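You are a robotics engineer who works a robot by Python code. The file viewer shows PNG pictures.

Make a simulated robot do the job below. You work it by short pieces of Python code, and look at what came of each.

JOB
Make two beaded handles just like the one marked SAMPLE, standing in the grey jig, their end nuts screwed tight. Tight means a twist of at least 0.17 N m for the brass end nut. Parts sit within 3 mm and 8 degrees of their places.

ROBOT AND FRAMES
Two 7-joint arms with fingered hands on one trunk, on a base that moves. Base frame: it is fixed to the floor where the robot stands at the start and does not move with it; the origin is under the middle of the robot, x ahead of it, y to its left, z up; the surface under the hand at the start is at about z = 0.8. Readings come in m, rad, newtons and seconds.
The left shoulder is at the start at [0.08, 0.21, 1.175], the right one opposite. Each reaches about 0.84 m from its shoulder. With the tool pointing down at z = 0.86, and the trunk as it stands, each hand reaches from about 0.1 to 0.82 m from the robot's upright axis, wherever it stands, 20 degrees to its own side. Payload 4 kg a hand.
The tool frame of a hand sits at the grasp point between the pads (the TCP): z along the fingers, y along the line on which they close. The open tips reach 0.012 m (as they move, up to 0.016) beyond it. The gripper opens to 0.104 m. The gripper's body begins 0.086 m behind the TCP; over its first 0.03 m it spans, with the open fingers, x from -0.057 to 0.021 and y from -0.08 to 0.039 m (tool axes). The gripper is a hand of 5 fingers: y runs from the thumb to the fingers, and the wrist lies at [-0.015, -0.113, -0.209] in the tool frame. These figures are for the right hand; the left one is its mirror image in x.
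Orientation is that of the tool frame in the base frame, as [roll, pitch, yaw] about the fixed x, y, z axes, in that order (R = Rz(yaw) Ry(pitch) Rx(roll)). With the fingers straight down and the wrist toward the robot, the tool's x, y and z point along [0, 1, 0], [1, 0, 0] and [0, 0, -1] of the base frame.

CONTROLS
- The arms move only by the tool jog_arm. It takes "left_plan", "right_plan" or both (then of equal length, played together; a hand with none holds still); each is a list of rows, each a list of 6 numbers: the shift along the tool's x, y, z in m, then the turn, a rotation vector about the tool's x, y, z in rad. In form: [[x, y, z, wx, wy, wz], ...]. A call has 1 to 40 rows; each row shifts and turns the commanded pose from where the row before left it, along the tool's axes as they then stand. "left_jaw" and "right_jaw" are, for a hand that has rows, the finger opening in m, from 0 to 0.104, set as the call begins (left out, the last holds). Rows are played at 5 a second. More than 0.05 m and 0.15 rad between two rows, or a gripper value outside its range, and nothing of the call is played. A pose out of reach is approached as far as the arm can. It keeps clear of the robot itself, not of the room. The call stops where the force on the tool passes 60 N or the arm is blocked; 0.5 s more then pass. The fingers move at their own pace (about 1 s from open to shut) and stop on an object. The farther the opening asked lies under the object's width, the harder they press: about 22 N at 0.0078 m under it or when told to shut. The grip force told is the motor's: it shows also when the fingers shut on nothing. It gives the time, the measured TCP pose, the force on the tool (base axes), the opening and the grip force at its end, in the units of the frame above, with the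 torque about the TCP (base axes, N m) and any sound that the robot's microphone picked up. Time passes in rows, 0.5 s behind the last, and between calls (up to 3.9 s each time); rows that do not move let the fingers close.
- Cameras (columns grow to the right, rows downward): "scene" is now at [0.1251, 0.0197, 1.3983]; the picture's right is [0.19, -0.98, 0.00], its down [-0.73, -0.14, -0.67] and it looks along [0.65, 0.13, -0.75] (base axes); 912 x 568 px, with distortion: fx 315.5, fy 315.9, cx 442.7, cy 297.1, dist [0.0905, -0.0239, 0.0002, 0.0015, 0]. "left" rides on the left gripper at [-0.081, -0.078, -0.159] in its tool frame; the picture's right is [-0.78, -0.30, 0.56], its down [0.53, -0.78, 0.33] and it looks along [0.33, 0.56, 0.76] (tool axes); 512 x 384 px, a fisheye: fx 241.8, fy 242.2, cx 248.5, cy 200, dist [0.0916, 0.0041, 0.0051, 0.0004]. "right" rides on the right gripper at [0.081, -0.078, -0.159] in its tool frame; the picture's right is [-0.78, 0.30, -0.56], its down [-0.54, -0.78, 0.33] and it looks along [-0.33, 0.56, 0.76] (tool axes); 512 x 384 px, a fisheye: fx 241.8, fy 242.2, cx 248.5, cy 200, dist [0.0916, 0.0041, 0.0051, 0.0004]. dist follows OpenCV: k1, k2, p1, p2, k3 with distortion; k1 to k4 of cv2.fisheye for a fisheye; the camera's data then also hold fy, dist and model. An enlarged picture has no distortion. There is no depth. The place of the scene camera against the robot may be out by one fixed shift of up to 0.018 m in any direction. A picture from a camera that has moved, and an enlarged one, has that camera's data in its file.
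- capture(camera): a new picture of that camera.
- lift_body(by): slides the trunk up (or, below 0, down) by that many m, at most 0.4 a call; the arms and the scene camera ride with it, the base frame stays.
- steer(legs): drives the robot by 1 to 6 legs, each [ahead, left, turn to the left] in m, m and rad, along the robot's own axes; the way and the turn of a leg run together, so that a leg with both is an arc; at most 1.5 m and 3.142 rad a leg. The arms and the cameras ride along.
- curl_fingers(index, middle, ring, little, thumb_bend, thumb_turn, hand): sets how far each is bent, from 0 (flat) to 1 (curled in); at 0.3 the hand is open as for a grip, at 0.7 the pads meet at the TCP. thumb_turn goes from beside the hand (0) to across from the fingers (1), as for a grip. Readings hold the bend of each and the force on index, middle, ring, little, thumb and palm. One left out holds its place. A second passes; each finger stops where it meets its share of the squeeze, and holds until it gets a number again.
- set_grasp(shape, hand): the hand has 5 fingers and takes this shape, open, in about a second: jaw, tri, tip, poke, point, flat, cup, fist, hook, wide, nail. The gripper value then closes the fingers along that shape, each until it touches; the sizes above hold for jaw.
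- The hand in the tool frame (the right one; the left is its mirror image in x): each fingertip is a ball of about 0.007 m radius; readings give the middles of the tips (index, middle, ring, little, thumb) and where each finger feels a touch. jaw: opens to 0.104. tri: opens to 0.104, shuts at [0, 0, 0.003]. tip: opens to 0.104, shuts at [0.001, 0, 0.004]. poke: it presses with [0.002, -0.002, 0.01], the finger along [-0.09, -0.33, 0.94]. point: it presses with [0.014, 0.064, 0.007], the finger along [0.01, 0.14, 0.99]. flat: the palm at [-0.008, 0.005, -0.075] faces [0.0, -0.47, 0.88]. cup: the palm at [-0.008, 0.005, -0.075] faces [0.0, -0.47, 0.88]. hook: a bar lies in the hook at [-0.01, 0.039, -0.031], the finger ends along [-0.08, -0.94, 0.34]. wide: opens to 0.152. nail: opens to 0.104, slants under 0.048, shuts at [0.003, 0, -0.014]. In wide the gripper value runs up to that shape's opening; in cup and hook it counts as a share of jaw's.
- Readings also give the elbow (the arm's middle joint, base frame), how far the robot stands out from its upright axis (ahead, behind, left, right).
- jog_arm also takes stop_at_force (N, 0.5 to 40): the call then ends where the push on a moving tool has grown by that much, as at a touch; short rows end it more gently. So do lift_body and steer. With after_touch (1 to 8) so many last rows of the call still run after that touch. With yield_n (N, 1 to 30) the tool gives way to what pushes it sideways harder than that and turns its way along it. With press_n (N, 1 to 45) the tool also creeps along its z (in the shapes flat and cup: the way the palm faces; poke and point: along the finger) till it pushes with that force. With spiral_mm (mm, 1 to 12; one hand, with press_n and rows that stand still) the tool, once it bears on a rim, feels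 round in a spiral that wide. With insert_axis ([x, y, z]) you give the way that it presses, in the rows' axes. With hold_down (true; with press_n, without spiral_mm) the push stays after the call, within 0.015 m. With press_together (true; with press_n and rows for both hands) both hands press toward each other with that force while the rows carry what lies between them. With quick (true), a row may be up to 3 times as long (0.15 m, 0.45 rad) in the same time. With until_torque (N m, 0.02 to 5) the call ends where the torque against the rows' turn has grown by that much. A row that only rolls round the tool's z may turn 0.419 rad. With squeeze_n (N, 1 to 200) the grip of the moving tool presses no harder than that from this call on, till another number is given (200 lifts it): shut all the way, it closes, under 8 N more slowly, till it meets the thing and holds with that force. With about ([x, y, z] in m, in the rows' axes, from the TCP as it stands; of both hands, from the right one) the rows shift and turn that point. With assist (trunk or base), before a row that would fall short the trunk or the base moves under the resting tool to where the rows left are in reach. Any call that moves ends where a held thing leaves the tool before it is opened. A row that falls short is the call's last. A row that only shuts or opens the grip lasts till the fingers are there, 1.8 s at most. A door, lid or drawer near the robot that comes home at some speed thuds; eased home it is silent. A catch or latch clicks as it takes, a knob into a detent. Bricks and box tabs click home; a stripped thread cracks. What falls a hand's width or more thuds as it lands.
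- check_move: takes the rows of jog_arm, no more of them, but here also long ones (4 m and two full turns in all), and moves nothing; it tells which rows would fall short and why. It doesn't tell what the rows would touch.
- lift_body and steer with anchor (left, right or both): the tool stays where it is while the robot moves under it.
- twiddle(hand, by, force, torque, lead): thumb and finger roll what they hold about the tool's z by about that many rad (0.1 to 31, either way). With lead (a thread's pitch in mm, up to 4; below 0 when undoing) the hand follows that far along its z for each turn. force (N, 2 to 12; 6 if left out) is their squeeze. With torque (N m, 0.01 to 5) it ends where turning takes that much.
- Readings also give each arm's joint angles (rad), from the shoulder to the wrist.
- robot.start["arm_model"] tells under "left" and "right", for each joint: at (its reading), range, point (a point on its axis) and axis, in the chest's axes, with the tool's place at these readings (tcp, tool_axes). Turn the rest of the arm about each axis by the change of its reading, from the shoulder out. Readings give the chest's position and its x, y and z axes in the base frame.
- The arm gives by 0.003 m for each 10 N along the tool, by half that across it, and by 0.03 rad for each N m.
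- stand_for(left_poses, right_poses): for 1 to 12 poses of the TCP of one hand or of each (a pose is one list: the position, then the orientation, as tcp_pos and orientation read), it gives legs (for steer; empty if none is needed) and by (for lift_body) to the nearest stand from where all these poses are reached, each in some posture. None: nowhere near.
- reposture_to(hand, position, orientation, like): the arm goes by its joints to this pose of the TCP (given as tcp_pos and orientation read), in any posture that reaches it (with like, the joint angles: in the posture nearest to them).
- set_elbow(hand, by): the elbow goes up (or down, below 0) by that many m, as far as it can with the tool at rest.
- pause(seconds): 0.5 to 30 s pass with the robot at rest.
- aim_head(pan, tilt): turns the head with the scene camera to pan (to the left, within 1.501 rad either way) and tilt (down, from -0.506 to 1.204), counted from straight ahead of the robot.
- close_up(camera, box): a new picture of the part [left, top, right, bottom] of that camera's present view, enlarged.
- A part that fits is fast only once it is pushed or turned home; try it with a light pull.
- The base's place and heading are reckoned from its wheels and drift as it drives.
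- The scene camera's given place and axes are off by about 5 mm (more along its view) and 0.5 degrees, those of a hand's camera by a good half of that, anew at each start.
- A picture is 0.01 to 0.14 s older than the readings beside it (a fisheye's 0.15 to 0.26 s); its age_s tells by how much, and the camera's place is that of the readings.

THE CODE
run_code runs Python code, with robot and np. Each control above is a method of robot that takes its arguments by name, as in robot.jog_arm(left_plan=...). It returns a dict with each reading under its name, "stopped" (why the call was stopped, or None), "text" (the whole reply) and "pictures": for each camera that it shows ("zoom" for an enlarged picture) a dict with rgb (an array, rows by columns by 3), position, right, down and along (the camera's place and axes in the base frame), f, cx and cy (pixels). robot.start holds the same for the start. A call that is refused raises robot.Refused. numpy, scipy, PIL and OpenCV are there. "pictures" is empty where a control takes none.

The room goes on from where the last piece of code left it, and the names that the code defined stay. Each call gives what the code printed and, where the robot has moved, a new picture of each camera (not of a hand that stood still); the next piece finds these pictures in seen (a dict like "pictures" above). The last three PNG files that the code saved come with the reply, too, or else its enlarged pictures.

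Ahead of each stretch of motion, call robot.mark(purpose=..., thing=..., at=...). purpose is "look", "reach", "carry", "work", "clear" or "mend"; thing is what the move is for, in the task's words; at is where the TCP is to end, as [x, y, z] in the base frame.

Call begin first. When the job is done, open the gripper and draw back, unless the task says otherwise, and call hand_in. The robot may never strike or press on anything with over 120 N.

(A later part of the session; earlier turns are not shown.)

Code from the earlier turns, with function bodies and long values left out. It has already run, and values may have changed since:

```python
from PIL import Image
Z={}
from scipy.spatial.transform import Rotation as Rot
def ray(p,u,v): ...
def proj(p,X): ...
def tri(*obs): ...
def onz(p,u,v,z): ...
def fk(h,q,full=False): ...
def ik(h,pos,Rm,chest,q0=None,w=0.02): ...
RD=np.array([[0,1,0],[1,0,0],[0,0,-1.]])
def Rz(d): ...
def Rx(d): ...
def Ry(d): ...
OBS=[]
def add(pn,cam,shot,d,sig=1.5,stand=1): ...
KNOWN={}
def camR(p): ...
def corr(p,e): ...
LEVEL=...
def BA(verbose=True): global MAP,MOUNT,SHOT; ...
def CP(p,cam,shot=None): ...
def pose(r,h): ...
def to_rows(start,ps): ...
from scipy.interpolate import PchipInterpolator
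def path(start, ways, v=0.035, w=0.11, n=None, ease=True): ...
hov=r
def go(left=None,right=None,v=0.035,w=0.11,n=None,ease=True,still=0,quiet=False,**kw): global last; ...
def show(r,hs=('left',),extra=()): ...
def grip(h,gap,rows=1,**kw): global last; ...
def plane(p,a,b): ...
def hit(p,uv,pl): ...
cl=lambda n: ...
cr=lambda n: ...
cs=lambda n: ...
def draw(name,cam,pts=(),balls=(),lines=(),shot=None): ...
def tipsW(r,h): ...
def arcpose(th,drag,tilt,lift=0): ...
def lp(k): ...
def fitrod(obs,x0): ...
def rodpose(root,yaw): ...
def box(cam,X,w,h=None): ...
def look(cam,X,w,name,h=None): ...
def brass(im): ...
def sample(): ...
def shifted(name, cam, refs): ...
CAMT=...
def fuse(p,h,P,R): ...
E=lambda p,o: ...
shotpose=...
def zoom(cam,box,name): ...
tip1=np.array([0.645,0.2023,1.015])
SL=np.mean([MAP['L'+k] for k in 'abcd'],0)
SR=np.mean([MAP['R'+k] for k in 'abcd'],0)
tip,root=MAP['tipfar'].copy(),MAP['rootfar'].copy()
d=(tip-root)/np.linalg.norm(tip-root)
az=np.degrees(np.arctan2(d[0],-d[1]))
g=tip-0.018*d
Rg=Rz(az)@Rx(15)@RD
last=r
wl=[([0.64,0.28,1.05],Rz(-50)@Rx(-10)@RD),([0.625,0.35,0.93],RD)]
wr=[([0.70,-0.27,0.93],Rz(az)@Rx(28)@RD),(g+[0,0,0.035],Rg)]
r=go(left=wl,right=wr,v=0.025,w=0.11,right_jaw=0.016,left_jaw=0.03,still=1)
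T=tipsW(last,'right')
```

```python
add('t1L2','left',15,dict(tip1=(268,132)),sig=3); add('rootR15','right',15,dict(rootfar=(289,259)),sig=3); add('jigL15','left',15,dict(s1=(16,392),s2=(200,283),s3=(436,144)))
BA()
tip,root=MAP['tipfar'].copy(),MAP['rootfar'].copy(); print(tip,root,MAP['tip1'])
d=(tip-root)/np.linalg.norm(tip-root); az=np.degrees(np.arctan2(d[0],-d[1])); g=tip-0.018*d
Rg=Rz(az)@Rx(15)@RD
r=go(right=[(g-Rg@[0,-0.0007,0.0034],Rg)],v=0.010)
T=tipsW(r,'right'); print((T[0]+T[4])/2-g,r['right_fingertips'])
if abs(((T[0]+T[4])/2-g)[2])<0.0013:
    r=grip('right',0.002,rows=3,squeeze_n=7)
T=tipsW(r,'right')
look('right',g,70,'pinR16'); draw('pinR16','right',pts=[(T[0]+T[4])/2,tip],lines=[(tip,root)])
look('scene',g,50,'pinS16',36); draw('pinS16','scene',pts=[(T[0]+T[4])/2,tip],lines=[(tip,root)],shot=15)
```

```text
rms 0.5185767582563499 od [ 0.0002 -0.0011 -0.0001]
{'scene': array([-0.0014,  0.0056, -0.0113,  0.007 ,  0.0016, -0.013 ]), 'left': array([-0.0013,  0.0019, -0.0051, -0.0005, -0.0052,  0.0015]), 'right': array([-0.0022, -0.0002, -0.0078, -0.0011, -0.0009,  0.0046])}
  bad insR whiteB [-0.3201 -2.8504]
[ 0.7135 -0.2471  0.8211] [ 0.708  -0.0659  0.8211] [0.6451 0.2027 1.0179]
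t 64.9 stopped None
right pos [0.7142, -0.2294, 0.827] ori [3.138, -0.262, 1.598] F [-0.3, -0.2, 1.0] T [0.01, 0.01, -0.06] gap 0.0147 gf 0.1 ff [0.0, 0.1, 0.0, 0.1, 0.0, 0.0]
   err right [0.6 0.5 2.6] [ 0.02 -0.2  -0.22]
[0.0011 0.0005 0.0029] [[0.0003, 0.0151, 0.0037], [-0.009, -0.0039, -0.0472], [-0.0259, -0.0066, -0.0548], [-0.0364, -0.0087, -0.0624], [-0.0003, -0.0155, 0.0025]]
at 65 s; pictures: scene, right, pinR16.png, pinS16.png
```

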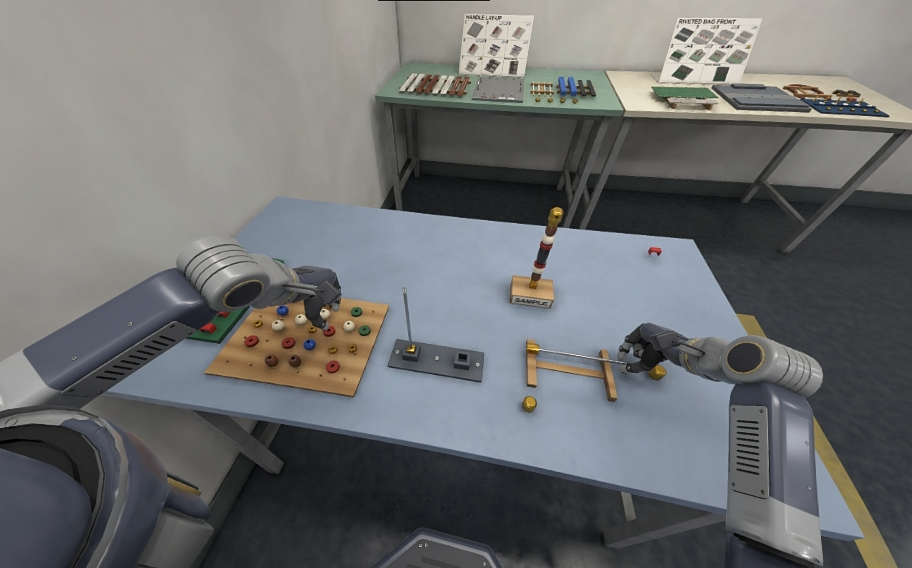

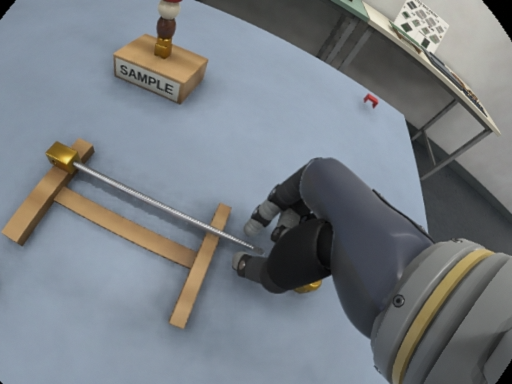

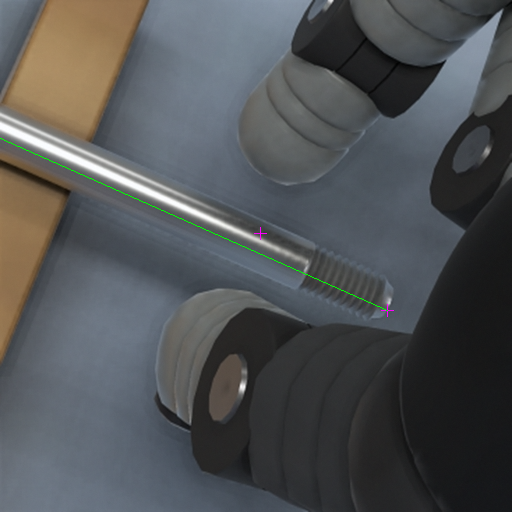

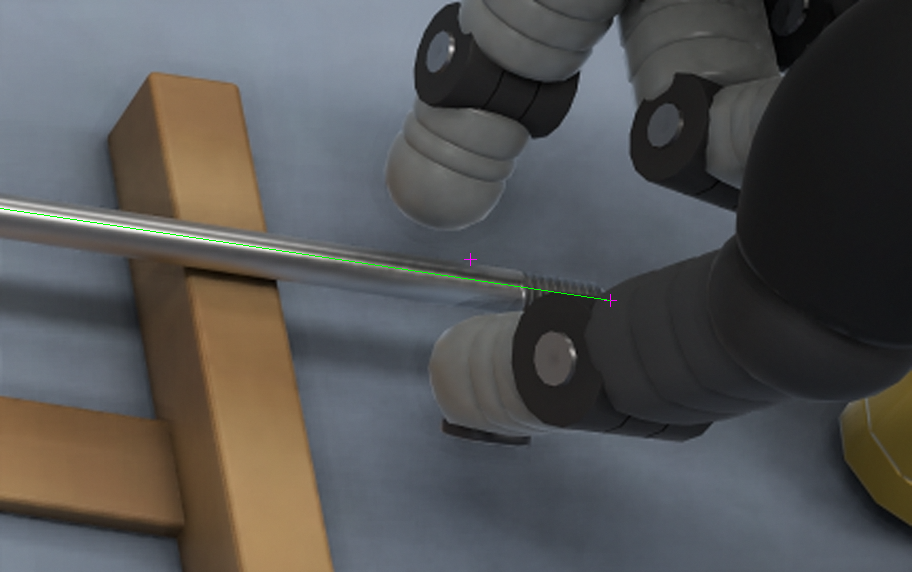

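```python
P,R=pose(last,'right')
r=go(right=[(P+[-0.0003,0,-0.0014],R)],n=1,still=2,right_jaw=0.002,squeeze_n=7)
print(r['right_fingertips'])
T=tipsW(r,'right')
look('right',g,70,'pinR16'); draw('pinR16','right',pts=[(T[0]+T[4])/2,tip],lines=[(tip,root)])
```

```text
t 66.0 stopped None
right pos [0.7136, -0.2296, 0.8243] ori [3.139, -0.264, 1.595] F [0.2, 0.0, 0.3] T [0.02, -0.03, -0.01] gap 0.0036 gf 6.9 ff [5.6, 0.0, 0.0, 0.0, 5.8, 0.1]
   left_mean force [0.04, 0.0, -0.03]
   right_mean force [-0.05, 0.24, 0.28]
   right_touch [[0.0018, 0.0021, 0.0044], None, None, None, [-0.0003, -0.0032, 0.0038]]
   err right [-0.3 -0.2 -1.3] [ 0.11  0.06 -0.16]
[[0.0019, 0.007, 0.004], [-0.0089, -0.0035, -0.0488], [-0.0256, -0.0068, -0.0566], [-0.0363, -0.0084, -0.0635], [-0.0006, -0.0084, 0.0039]]
at 66 s; pictures: scene, right, pinR16.png
```

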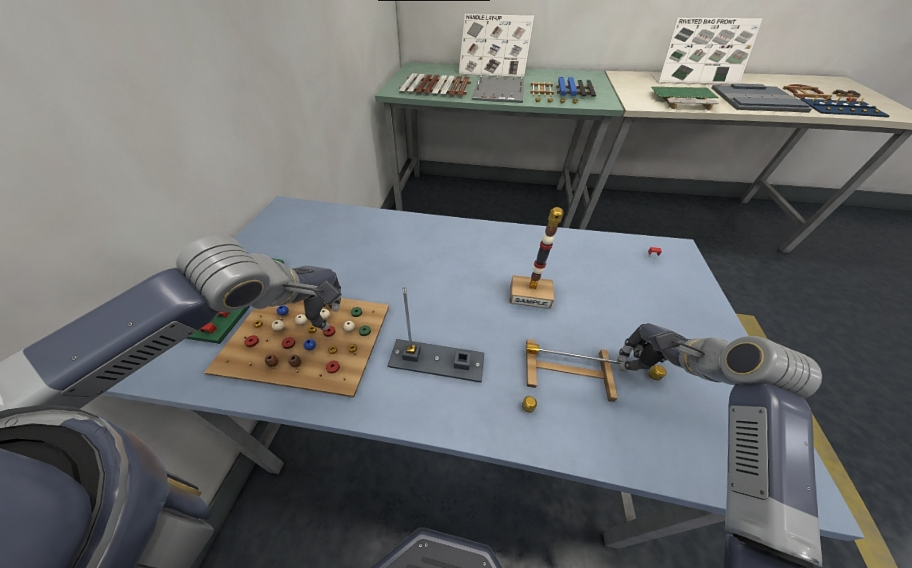

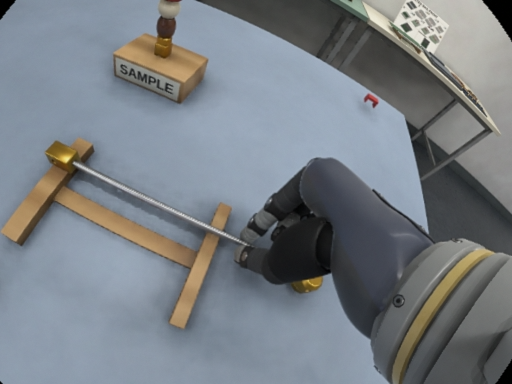

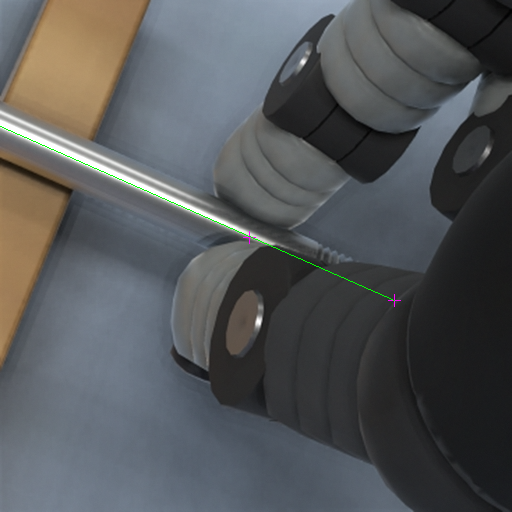

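```python
def path(start,ways,v=0.035,w=0.11,n=None,ease=True):
    P=[start]+[(np.array(a,float),b) for a,b in ways]
    d=[max(np.linalg.norm(P[i+1][0]-P[i][0])/v,np.linalg.norm(Rot.from_matrix(P[i][1].T@P[i+1][1]).as_rotvec())/w,1e-3) for i in range(len(P)-1)]
    s=np.r_[0,np.cumsum(d)]
    ip=PchipInterpolator(s,np.array([a for a,b in P])); 
    ir=PchipInterpolator(s,np.array([Rot.from_matrix(start[1].T@b).as_rotvec() for a,b in P]))
    if n is None: n=int(np.ceil(s[-1]*(1.4 if ease=='cos' else 1)))+(2 if ease and s[-1]>2 else 0)
    while True:
        wt=np.ones(n)
        if ease=='cos': wt=np.sin(np.pi*(np.arange(n)+0.5)/n)
        elif ease and n>=5: wt[0]=wt[-1]=0.35; wt[1]=wt[-2]=0.75
        t=np.cumsum(wt)/wt.sum()*s[-1]
        ps=[(ip(x),start[1]@Rot.from_rotvec(ir(x)).as_matrix()) for x in t]
        rows=np.array(to_rows(start,ps))
        if np.linalg.norm(rows[:,:3],axis=1).max()<0.049 and np.linalg.norm(rows[:,3:],axis=1).max()<0.148: return ps
        n+=1
u=np.array([d[0],d[1],0]); u/=np.linalg.norm(u)
H=root-0.0256*d-[0,0,0.008]
T=tipsW(last,'right'); pin=(T[0]+T[4])/2
Lp=np.linalg.norm(pin-H); print(H,Lp,np.degrees(np.arcsin((pin-H)[2]/Lp)))
PT=np.array([0.0006,-0.0007,0.004])
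def arcpose(th,drag,lift=0):
    c=H+drag*u+Lp*(np.cos(np.radians(th))*u+np.sin(np.radians(th))*np.array([0,0,1]))+[0,0,lift]
    return c-Rg@PT,Rg
robot.mark(purpose='carry',thing='far rod to the right socket of the jig',at=[0.648,0.093,1.0])
ws=[arcpose(*a) for a in ((7,0.006),(15,0.011),(30,0.013),(45,0.013),(60,0.013),(75,0.013),(87,0.013),(93,0.013,0.001))]
end=np.array([SR[0],SR[1],SR[2]+0.007+Lp])-Rg@PT
ws2=[(ws[-1][0]+[-0.003,0.006,0.03],Rg),(np.array([0.665,0.05,end[2]+0.015]),Rg),(end,Rg)]
st=pose(last,'right'); chk=robot.check_move(right_plan=to_rows(st,ws+ws2)); print(chk['text'][:100])
if 'every row' in chk['text']:
    r=go(right=ws,v=0.018)
    if r['right_finger forces'][0]>4:
        r=go(right=ws2,v=0.016,ease='cos',still=3)
        print(r['right_fingertips'])
X=SR+[0,0,0.012]
look('scene',X,50,'ins2S',36); look('right',X,50,'ins2R'); look('left',X,50,'ins2L')
```

```text
[ 0.7072 -0.0403  0.8131] 0.18784912894725467 2.3152100783770604
every row is in reach
right fingertips at the last pose, as now bent (base frame): [[0.656, 0.095, 1
t 68.2 stopped stopped in row 9 (right hand): the held thing left the tool; the commanded pose is now the measured one
right pos [0.7145, -0.2057, 0.9279] ori [-3.136, -0.26, 1.603] F [-0.5, -0.8, -0.2] T [0.02, -0.04, -0.01] gap 0.0 gf 4.9 ff [0.1, 0.1, 0.0, 0.1, 0.0, 0.0]
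   stopped in row 9 (right hand) the held thing left the tool; the commanded pose is now the measured one
   err right [   6.4 -160.6  -77.5] [-0.11  0.31  0.21]
at 70 s; pictures: scene, right, ins2S.png, ins2R.png, ins2L.png
```

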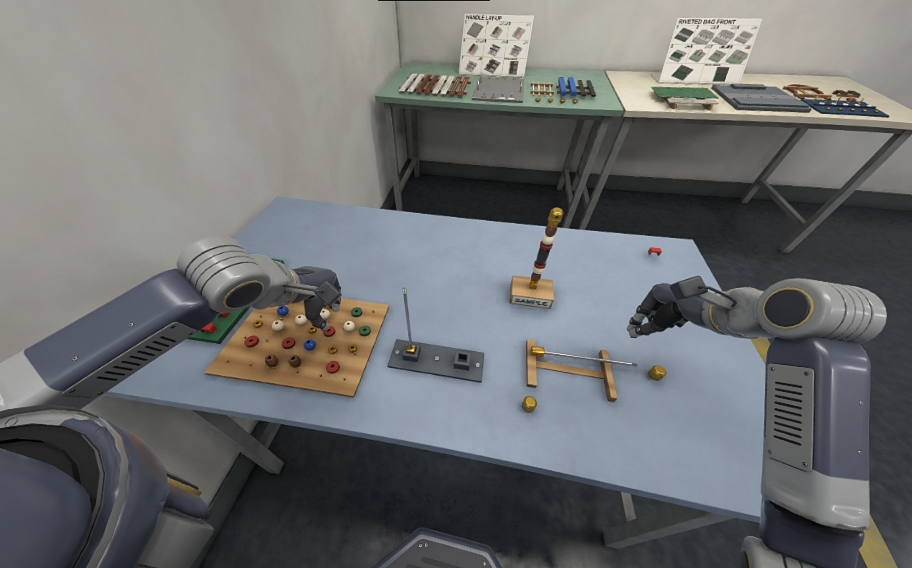

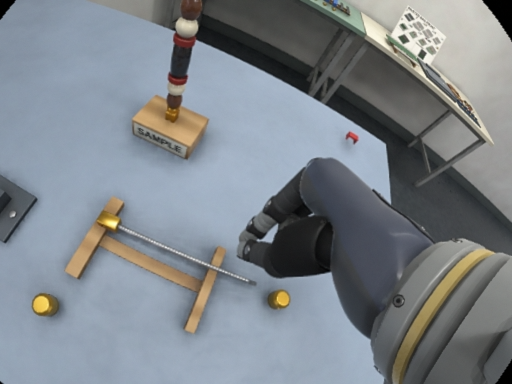

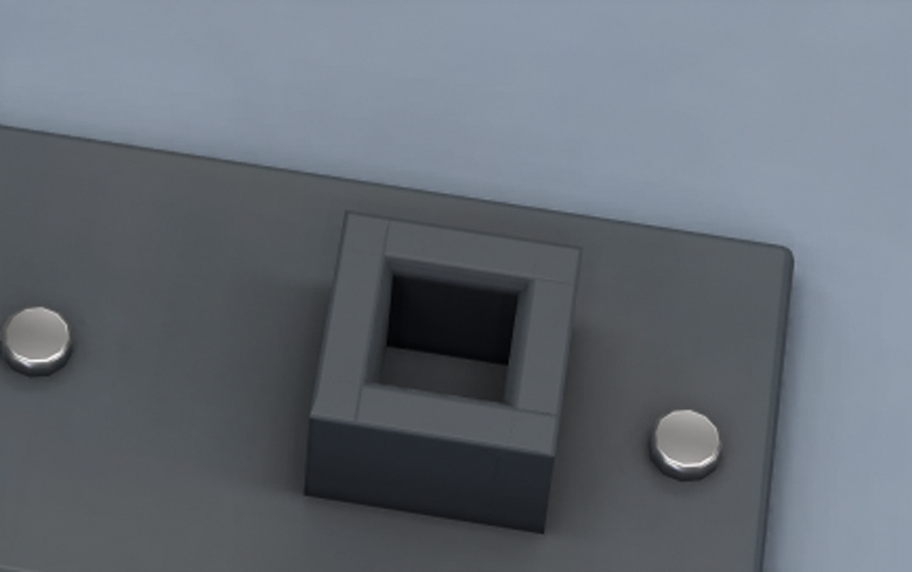

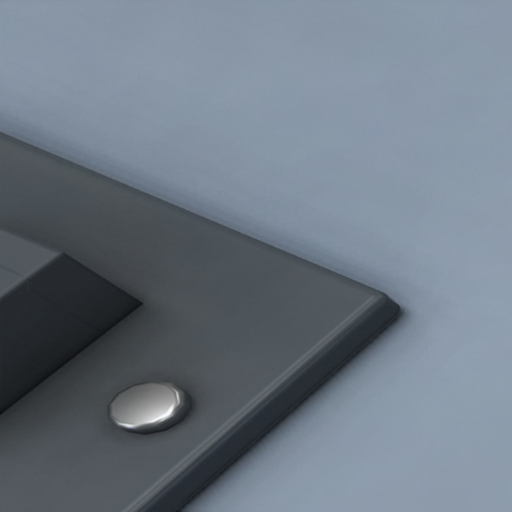

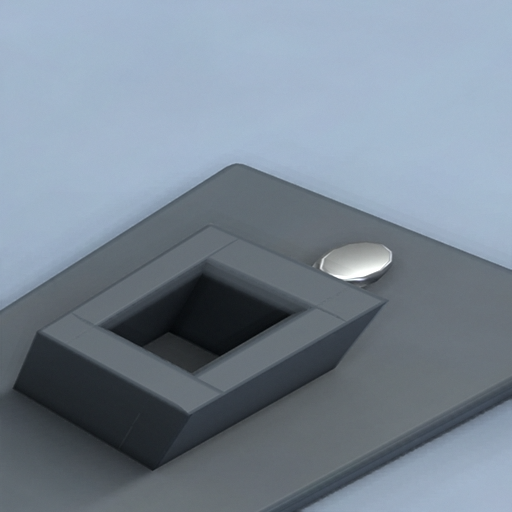

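```python
print(last['text'][:200]); print(last['right_fingertips'])
look('right',tip+[0,-0.005,0],70,'farR17'); look('right',root,70,'rootR17'); look('scene',(tip+root)/2,130,'farS17',70)
```

```text
clock: 68.2
left_tcp_pos: [0.6243, 0.3492, 0.9283]
left_orientation: [3.141, 0.004, 1.571]
left_force: [-0.5, 0.7, 0.0]
left_torque: [0.01, 0.0, 0.03]
left_finger_gap: 0.0308
left_finger_force: 0.0
le
[[0.0023, 0.0027, 0.0037], [-0.0079, -0.0043, -0.0474], [-0.0249, -0.0077, -0.0558], [-0.0365, -0.0081, -0.0615], [0.0, -0.0079, 0.0031]]
at 73 s; pictures: farR17.png, rootR17.png, farS17.png
```

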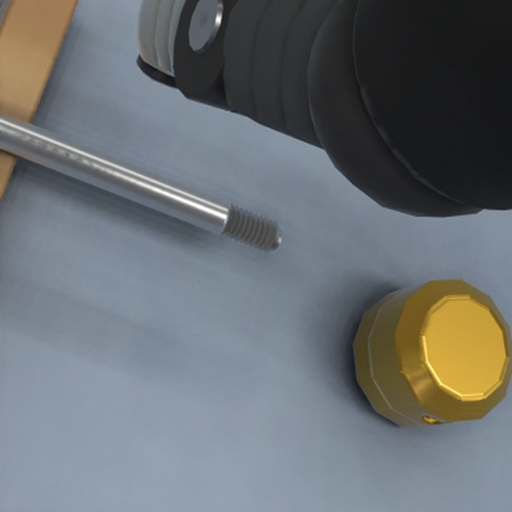

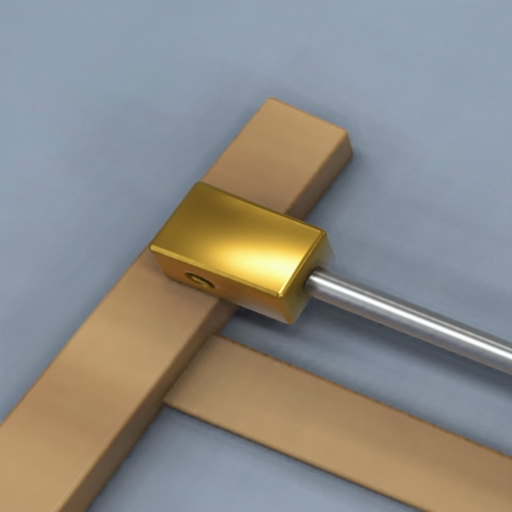

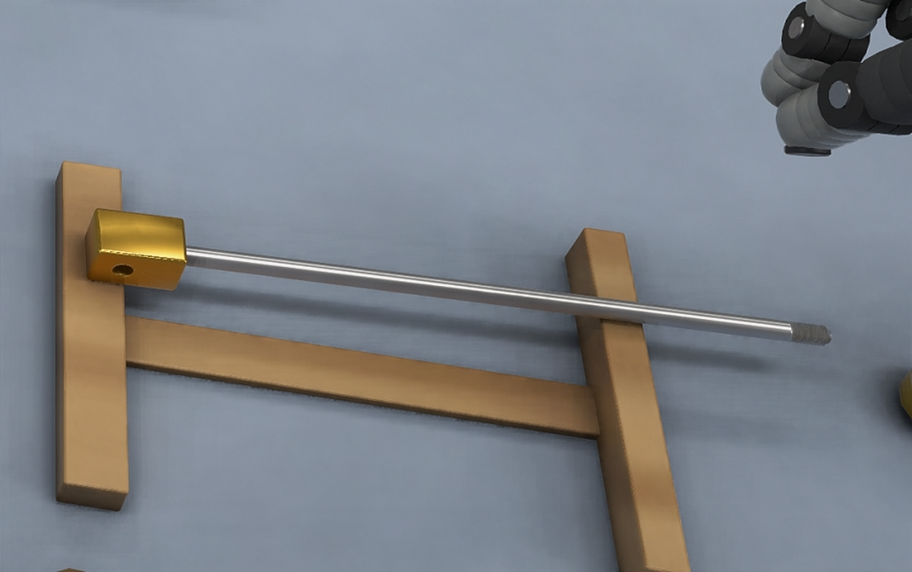

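```python
pR=CP(Z['farR17'],'right'); pS=CP(Z['farS17'],'scene',15); pR2=CP(Z['rootR17'],'right')
print(tri((pR,279,240),(pS,831,336)),onz(pR,279,240,0.8211),onz(pS,831,336,0.8211))
print(tri((pR2,313,282),(pS,185,257)),onz(pR2,313,282,0.8211),onz(pS,185,257,0.8211))
tip=onz(pS,831,336,0.8211); root=onz(pS,185,257,0.8211)
d=(tip-root)/np.linalg.norm(tip-root); az=np.degrees(np.arctan2(d[0],-d[1])); g=tip-0.019*d
Rg=Rz(az)@Rx(8)@RD
robot.mark(purpose='mend',thing='far rod, new pinch near its threaded end',at=list(map(float,g)))
tgt=g-Rg@[0,-0.0007,0.0024]
r=go(right=[(tgt+[0,0,0.02],Rg),(tgt,Rg)],v=0.018,right_jaw=0.016,still=1)
T=tipsW(r,'right'); print((T[0]+T[4])/2-g,r['right_fingertips'])
look('right',g,70,'pinR18'); draw('pinR18','right',pts=[(T[0]+T[4])/2,tip],lines=[(tip,root)])
look('scene',g,50,'pinS18',36); draw('pinS18','scene',pts=[(T[0]+T[4])/2,tip],balls=[(T[0],.007),(T[4],.007)],lines=[(tip,root)],shot=15)
```

```text
(array([ 0.7171, -0.2588,  0.8174]), [0.0007, 0.0007]) [ 0.7163 -0.2571  0.8211] [ 0.7142 -0.2573  0.8211]
(array([ 0.7045, -0.0753,  0.8194]), [0.0009, 0.0009]) [ 0.7048 -0.0752  0.8211] [ 0.7024 -0.0753  0.8211]
t 74.7 stopped None
right pos [0.7114, -0.2387, 0.8236] ori [3.14, -0.14, 1.636] F [0.0, 0.0, -0.2] T [-0.02, 0.0, -0.04] gap 0.0142 gf 0.1 ff [0.0, 0.0, 0.1, 0.0, 0.1, 0.1]
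   err right [-2.3 -0.   0.1] [ 0.03 -0.09  0.  ]
[-0.0021 -0.0001 -0.0011] [[-0.0001, 0.0147, 0.0042], [-0.0092, -0.0039, -0.0477], [-0.0249, -0.0077, -0.0558], [-0.0365, -0.0081, -0.0615], [-0.0003, -0.0158, 0.003]]
at 75 s; pictures: scene, right, pinR18.png, pinS18.png
```

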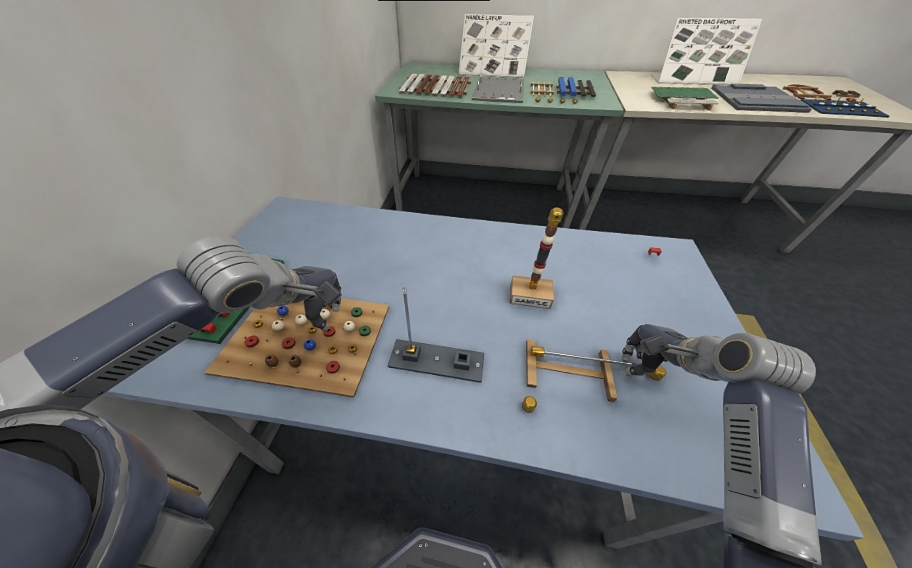

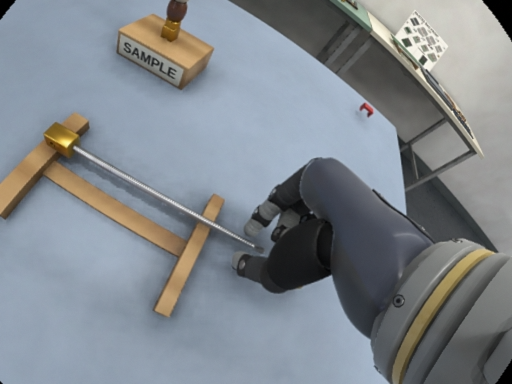

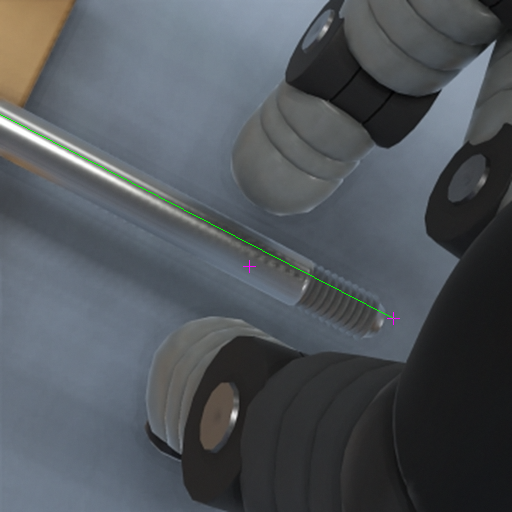

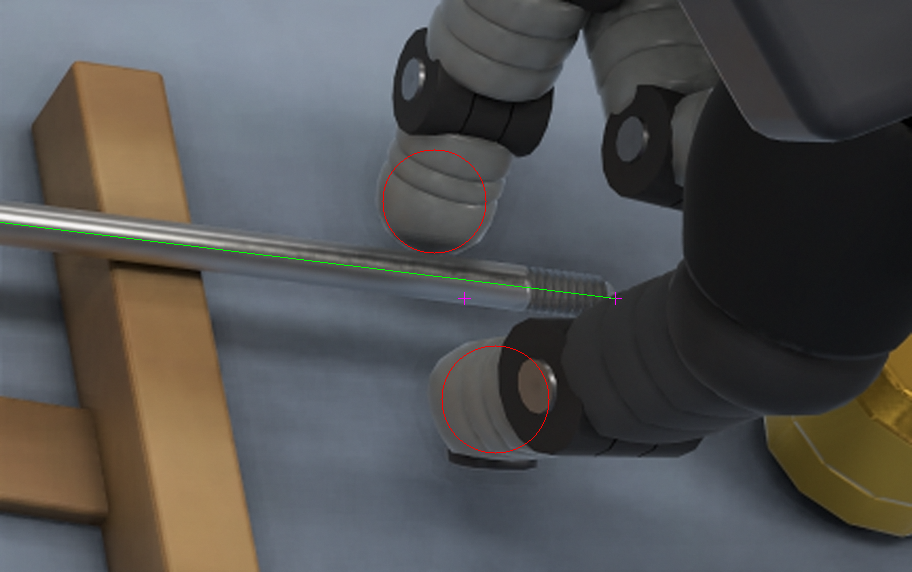

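```python
r=grip('right',0.002,rows=3,squeeze_n=7)
H=root-0.0256*d-[0,0,0.008]
T=tipsW(last,'right'); pin=(T[0]+T[4])/2
u=(pin-H)*[1,1,0]; u/=np.linalg.norm(u)
Lp=np.linalg.norm(pin-H); print(H,Lp,np.degrees(np.arcsin((pin-H)[2]/Lp)))
P,Rg=pose(last,'right'); PT=Rg.T@(pin-P)
robot.mark(purpose='carry',thing='far rod to the right socket of the jig',at=[0.648,0.093,1.0])
if r['right_finger forces'][0]>4:
    r=go(right=[arcpose(8,0),arcpose(14,0)],v=0.01)
    print(r['right_fingertips'])
look('right',pose(last,'right')[0],70,'pinR19')
```

```text
t 76.4 stopped None
right pos [0.7119, -0.2375, 0.8236] ori [3.14, -0.14, 1.636] F [0.2, -0.1, 1.8] T [0.03, 0.0, 0.0] gap 0.0 gf 6.5 ff [8.5, 0.0, 0.0, 0.0, 7.9, 0.0]
   left_mean force [-0.17, -0.11, 0.16]
   right_mean force [0.32, 0.07, 0.68]
   right_fingertips [[0.0015, 0.0041, 0.0044], [-0.0089, -0.0041, -0.0562], [-0.0244, -0.0067, -0.0635], [-0.0357, -0.0069, -0.068], [-0.0004, -0.0094, 0.0035]]
   right_touch [[0.0011, -0.0003, 0.0046], None, None, None, [-0.0002, -0.0063, 0.004]]
[ 0.7007 -0.0498  0.8131] 0.18708900748483673 2.040422110836217
t 78.0 stopped None
right pos [0.7122, -0.2341, 0.8634] ori [3.14, -0.14, 1.636] F [0.7, -0.2, -0.3] T [0.0, -0.02, -0.04] gap 0.0 gf 7.1 ff [7.8, 0.1, 0.0, 0.0, 7.9, 0.0]
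   right_touch [[0.0005, -0.0001, 0.0049], None, None, None, [-0.0001, -0.0057, 0.0037]]
   err right [ 0.5 -2.   1.2] [0. 0. 0.]
[[0.0015, 0.0041, 0.0044], [-0.0091, -0.0015, -0.0595], [-0.0252, -0.0048, -0.065], [-0.0372, -0.0047, -0.0713], [-0.0004, -0.0094, 0.0035]]
at 78 s; pictures: scene, right, pinR19.png
```

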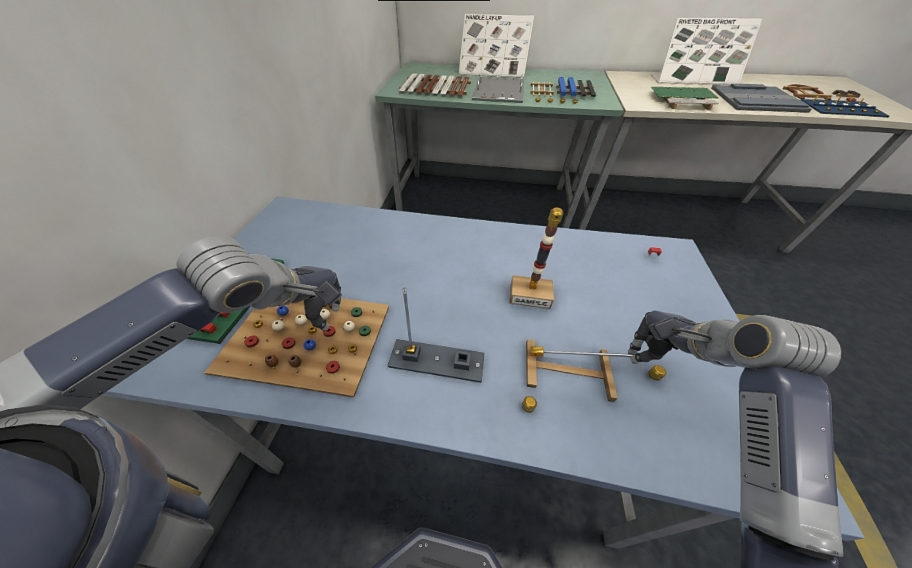

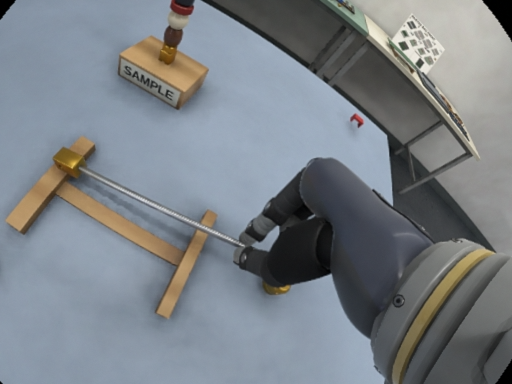

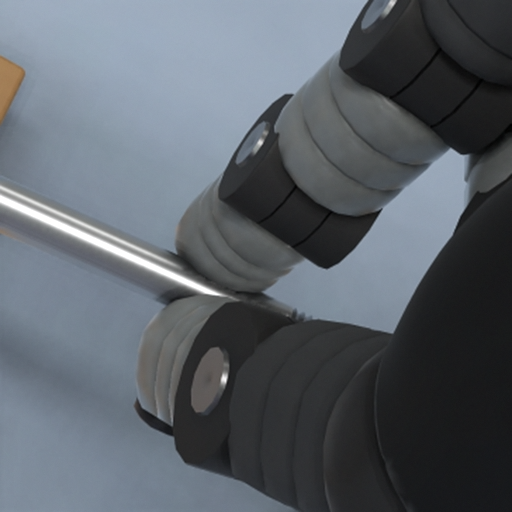

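```python
r=go(right=[arcpose(24,0.001),arcpose(36,0.002)],v=0.013)
print(r['right_fingertips'])
look('right',pose(last,'right')[0],70,'pinR20'); look('scene',pose(last,'right')[0],40,'pinS20',30)
```

```text
t 80.1 stopped None
right pos [0.7096, -0.203, 0.9255] ori [3.14, -0.14, 1.636] F [-0.1, 0.0, -0.8] T [0.0, 0.0, -0.02] gap 0.0 gf 3.2 ff [3.9, 0.1, 0.0, 0.1, 4.0, 0.0]
   right_touch [[0.0001, -0.0001, 0.0055], None, None, None, [-0.0009, -0.0061, 0.005]]
   err right [-0.8  0.9 -1.4] [0. 0. 0.]
[[0.0019, 0.005, 0.0034], [-0.0088, -0.0031, -0.057], [-0.0247, -0.0052, -0.0643], [-0.037, -0.0065, -0.0691], [-0.0004, -0.0094, 0.0035]]
at 80 s; pictures: scene, right, pinR20.png, pinS20.png
```

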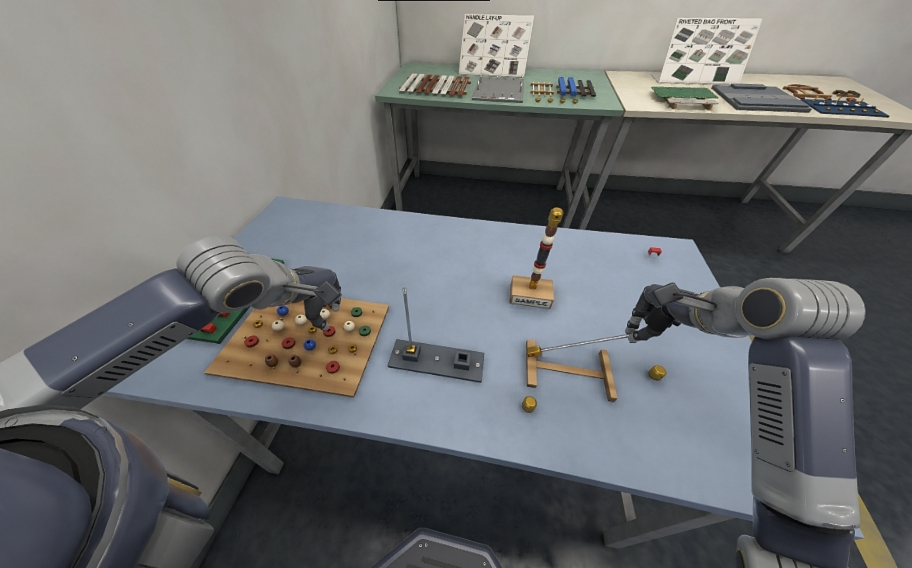

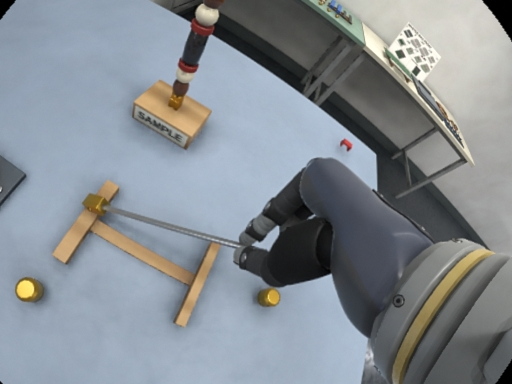

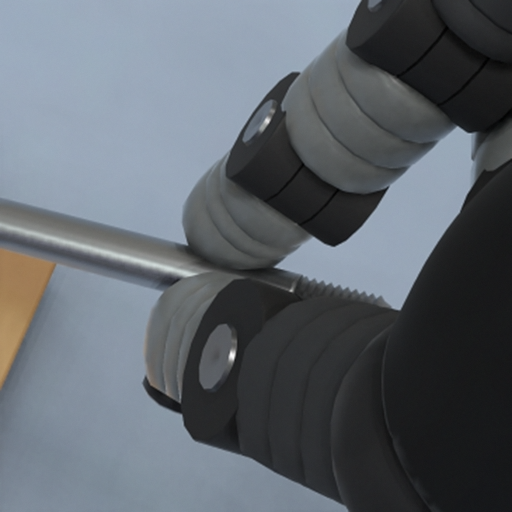

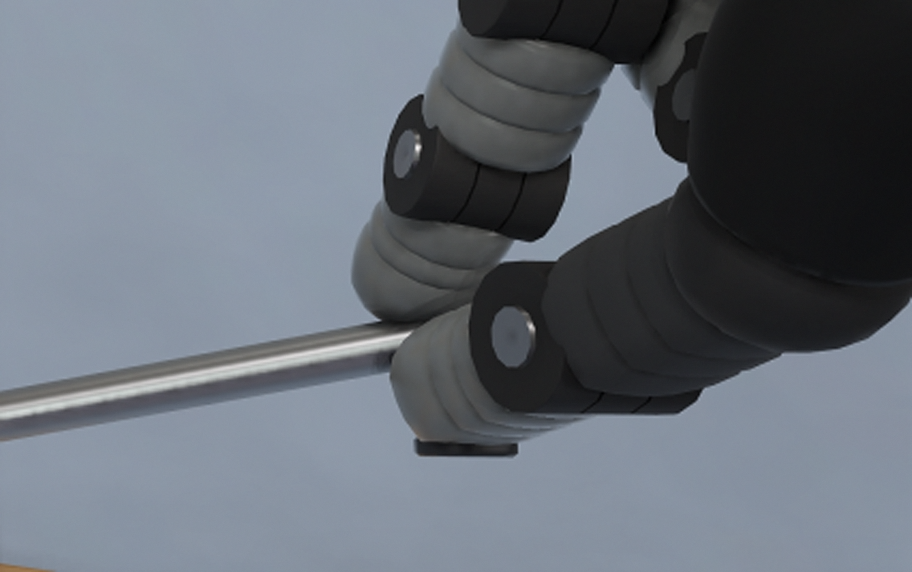

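```python
robot.mark(purpose='mend',thing='far rod, lay back and pinch deeper',at=[0.712,-0.238,0.821])
def arcpose2(th,drag,R):
    c=H+drag*u+Lp*(np.cos(np.radians(th))*u+np.sin(np.radians(th))*np.array([0,0,1]))
    return c-R@PT,R
R15=Rz(az)@Rx(15)@RD
r=go(right=[arcpose2(20,0.002,Rz(az)@Rx(13)@RD),arcpose2(2.4,0.002,R15)],v=0.014)
print(r['right_fingertips'])
look('right',pose(last,'right')[0],70,'pinR21'); look('scene',(tip+root)/2,130,'farS21',70)
```

```text
t 82.6 stopped None
right pos [0.7117, -0.2404, 0.8256] ori [-3.141, -0.259, 1.633] F [0.6, -1.6, 2.8] T [-0.02, 0.0, 0.01] gap 0.0 gf 4.8 ff [0.0, 0.0, 0.0, 0.1, 0.1, 0.1]
   err right [-0.3 -0.5  1. ] [-0.16  0.02 -0.15]
[[0.0028, 0.002, 0.0048], [-0.0084, -0.0025, -0.0544], [-0.0249, -0.0056, -0.0623], [-0.0361, -0.0075, -0.0672], [-0.0006, -0.0045, 0.0037]]
at 83 s; pictures: scene, right, pinR21.png, farS21.png
```

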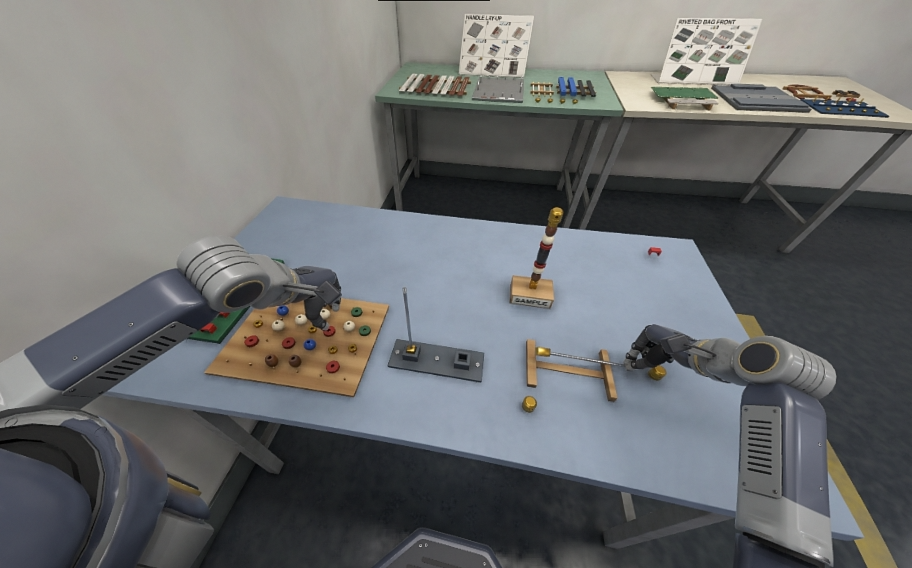

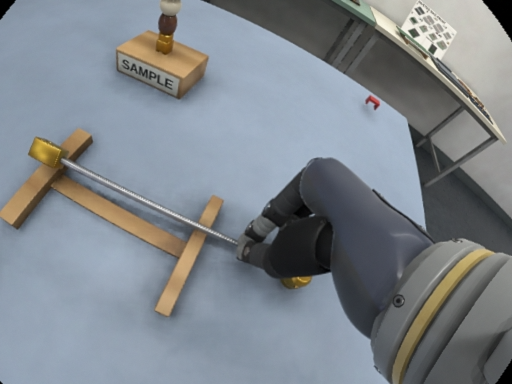

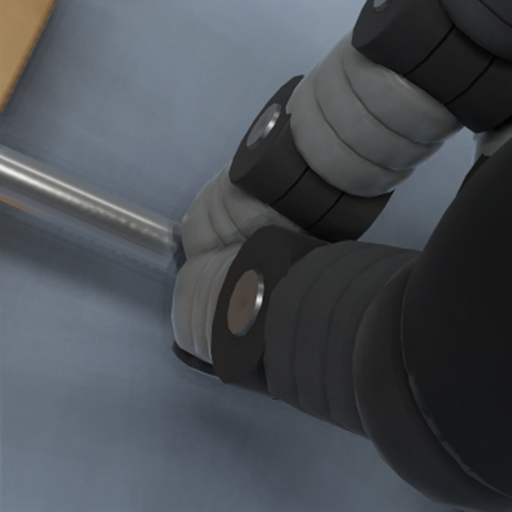

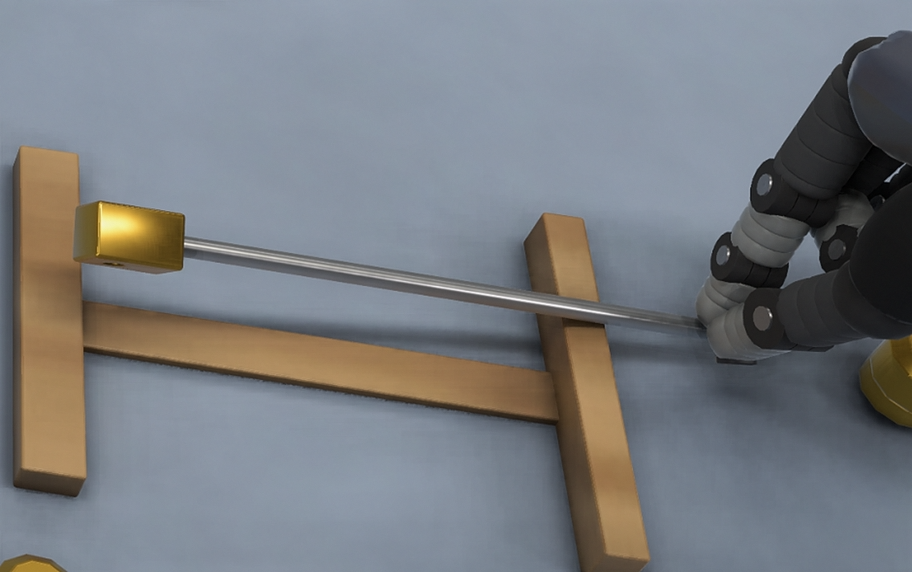

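```python
P,R=pose(last,'right')
r=go(right=[(P+[0,0,0.012],R)],n=6,ease=False)
r=grip('right',0.018)
look('right',tip,70,'pinR22'); look('scene',(tip+root)/2,130,'farS22',70); look('right',root,70,'rootR22')
```

```text
t 84.3 stopped None
right pos [0.7124, -0.2402, 0.8359] ori [-3.139, -0.259, 1.633] F [0.6, -0.3, 0.1] T [-0.01, -0.04, 0.02] gap 0.0 gf 7.7 ff [0.0, 0.1, 0.0, 0.1, 0.0, 0.1]
   err right [ 0.7  0.2 -1.7] [-0.01  0.11  0.03]
t 85.5 stopped None
right pos [0.7125, -0.2403, 0.8359] ori [-3.141, -0.259, 1.633] F [0.7, -0.3, -0.3] T [0.03, 0.02, -0.02] gap 0.0191 gf 0.0 ff [0.0, 0.0, 0.0, 0.1, 0.0, 0.0]
   left_mean force [-0.2, -0.03, -0.09]
   right_mean force [0.25, 0.15, -0.14]
   right_fingertips [[-0.0001, 0.0161, 0.0044], [-0.0092, -0.0051, -0.0472], [-0.025, -0.0067, -0.0546], [-0.0364, -0.009, -0.0619], [0.0003, -0.0165, 0.0033]]
at 86 s; pictures: scene, right, pinR22.png, farS22.png, rootR22.png
```

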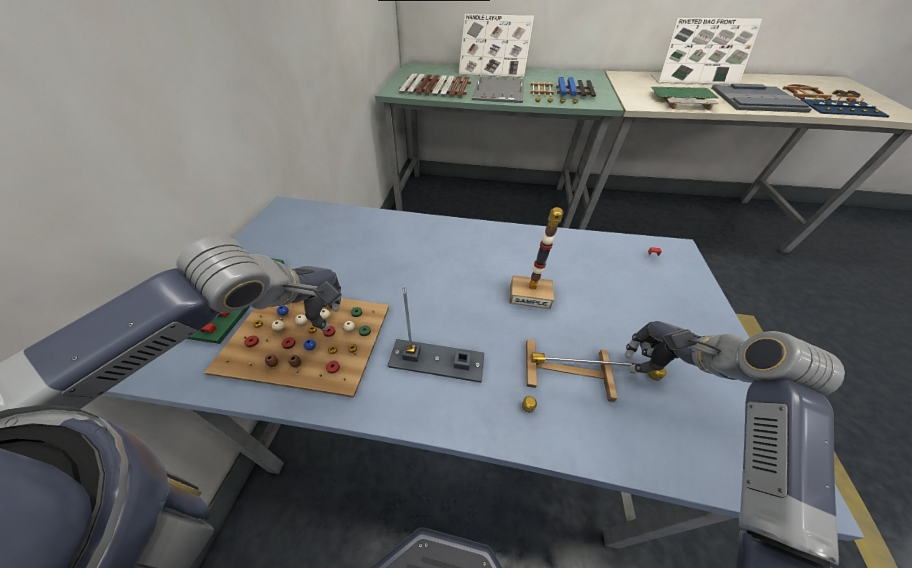

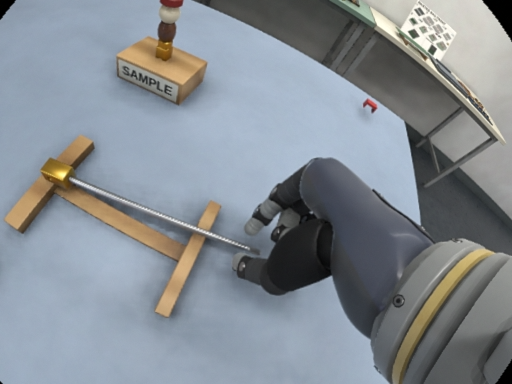

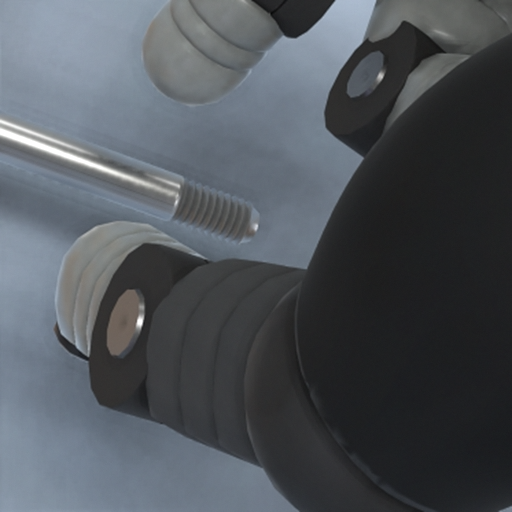

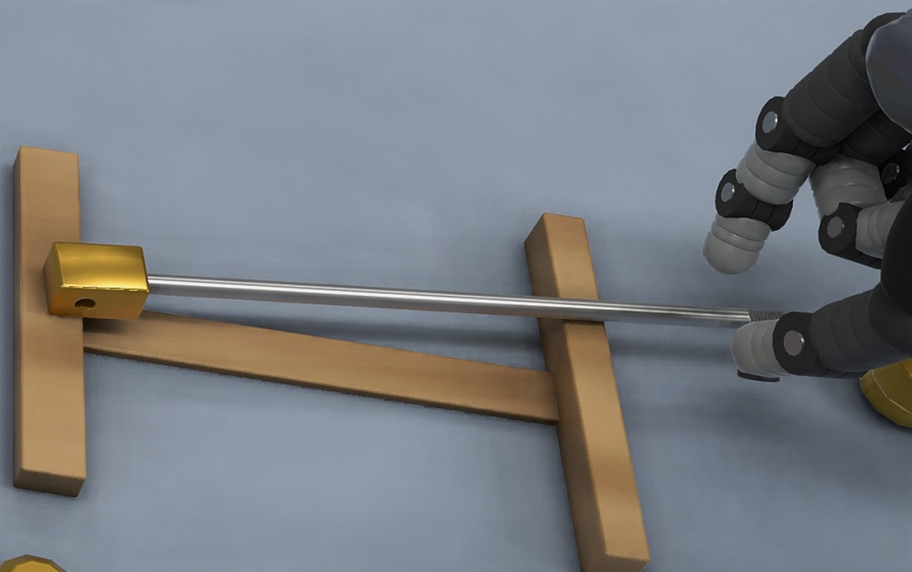

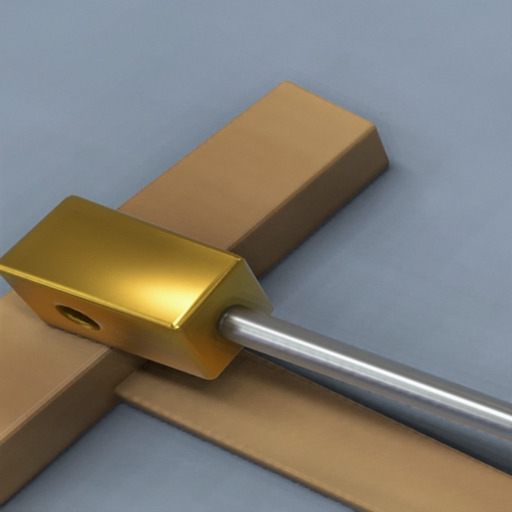

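```python
pR=CP(Z['pinR22'],'right'); pS=CP(Z['farS22'],'scene',15); pR2=CP(Z['rootR22'],'right')
root=onz(pS,147,283,0.8205); a=onz(pS,750,318,0.8205); d=(a-root)/np.linalg.norm(a-root); tip=root+0.1818*d
print(tip,onz(pR,255,226,0.8205),root,onz(pR2,229,324,0.8205))
az=np.degrees(np.arctan2(d[0],-d[1])); g=tip-0.019*d; print(az)
Rg=Rz(az)@Rx(8)@RD
tgt=g-Rg@[0,-0.001,0.0012]; print(tgt)
r=go(right=[(tgt,Rg)],n=4,ease=False,still=1)
T=tipsW(r,'right'); print((T[0]+T[4])/2-g)
r=grip('right',0.0025,rows=3,squeeze_n=6)
look('right',pose(last,'right')[0],70,'pinR23'); look('scene',(tip+root)/2,130,'farS23',70)
```

```text
[ 0.7148 -0.2566  0.8205] [ 0.7164 -0.2571  0.8205] [ 0.6889 -0.0767  0.8205] [ 0.6899 -0.0762  0.8205]
8.189036066715975
[ 0.7131 -0.2378  0.8217]
t 86.9 stopped None
right pos [0.7119, -0.2378, 0.8236] ori [-3.14, -0.14, 1.719] F [-0.3, -0.3, 0.2] T [-0.01, 0.01, 0.0] gap 0.0191 gf 0.0 ff [0.0, 0.0, 0.1, 0.0, 0.1, 0.1]
   err right [-1.2  0.   1.9] [0.01 0.09 0.32]
[-0.0005  0.0006 -0.0007]
t 88.8 stopped None
right pos [0.7119, -0.2377, 0.8237] ori [-3.14, -0.142, 1.718] F [0.6, 0.1, 0.3] T [0.0, 0.03, 0.0] gap 0.0047 gf 4.7 ff [3.9, 0.0, 0.0, 0.1, 3.8, 0.0]
   left_mean force [-0.07, 0.1, 0.0]
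   right_mean force [0.16, -0.1, 0.23]
   right_fingertips [[0.001, 0.007, 0.004], [-0.0091, -0.0036, -0.0568], [-0.025, -0.007, -0.0646], [-0.0372, -0.0068, -0.0685], [-0.0005, -0.0095, 0.0028]]
   right_touch [[0.0007, 0.0022, 0.0028], None, None, None, [-0.0008, -0.0044, 0.0019]]
at 89 s; pictures: scene, right, pinR23.png, farS23.png
```

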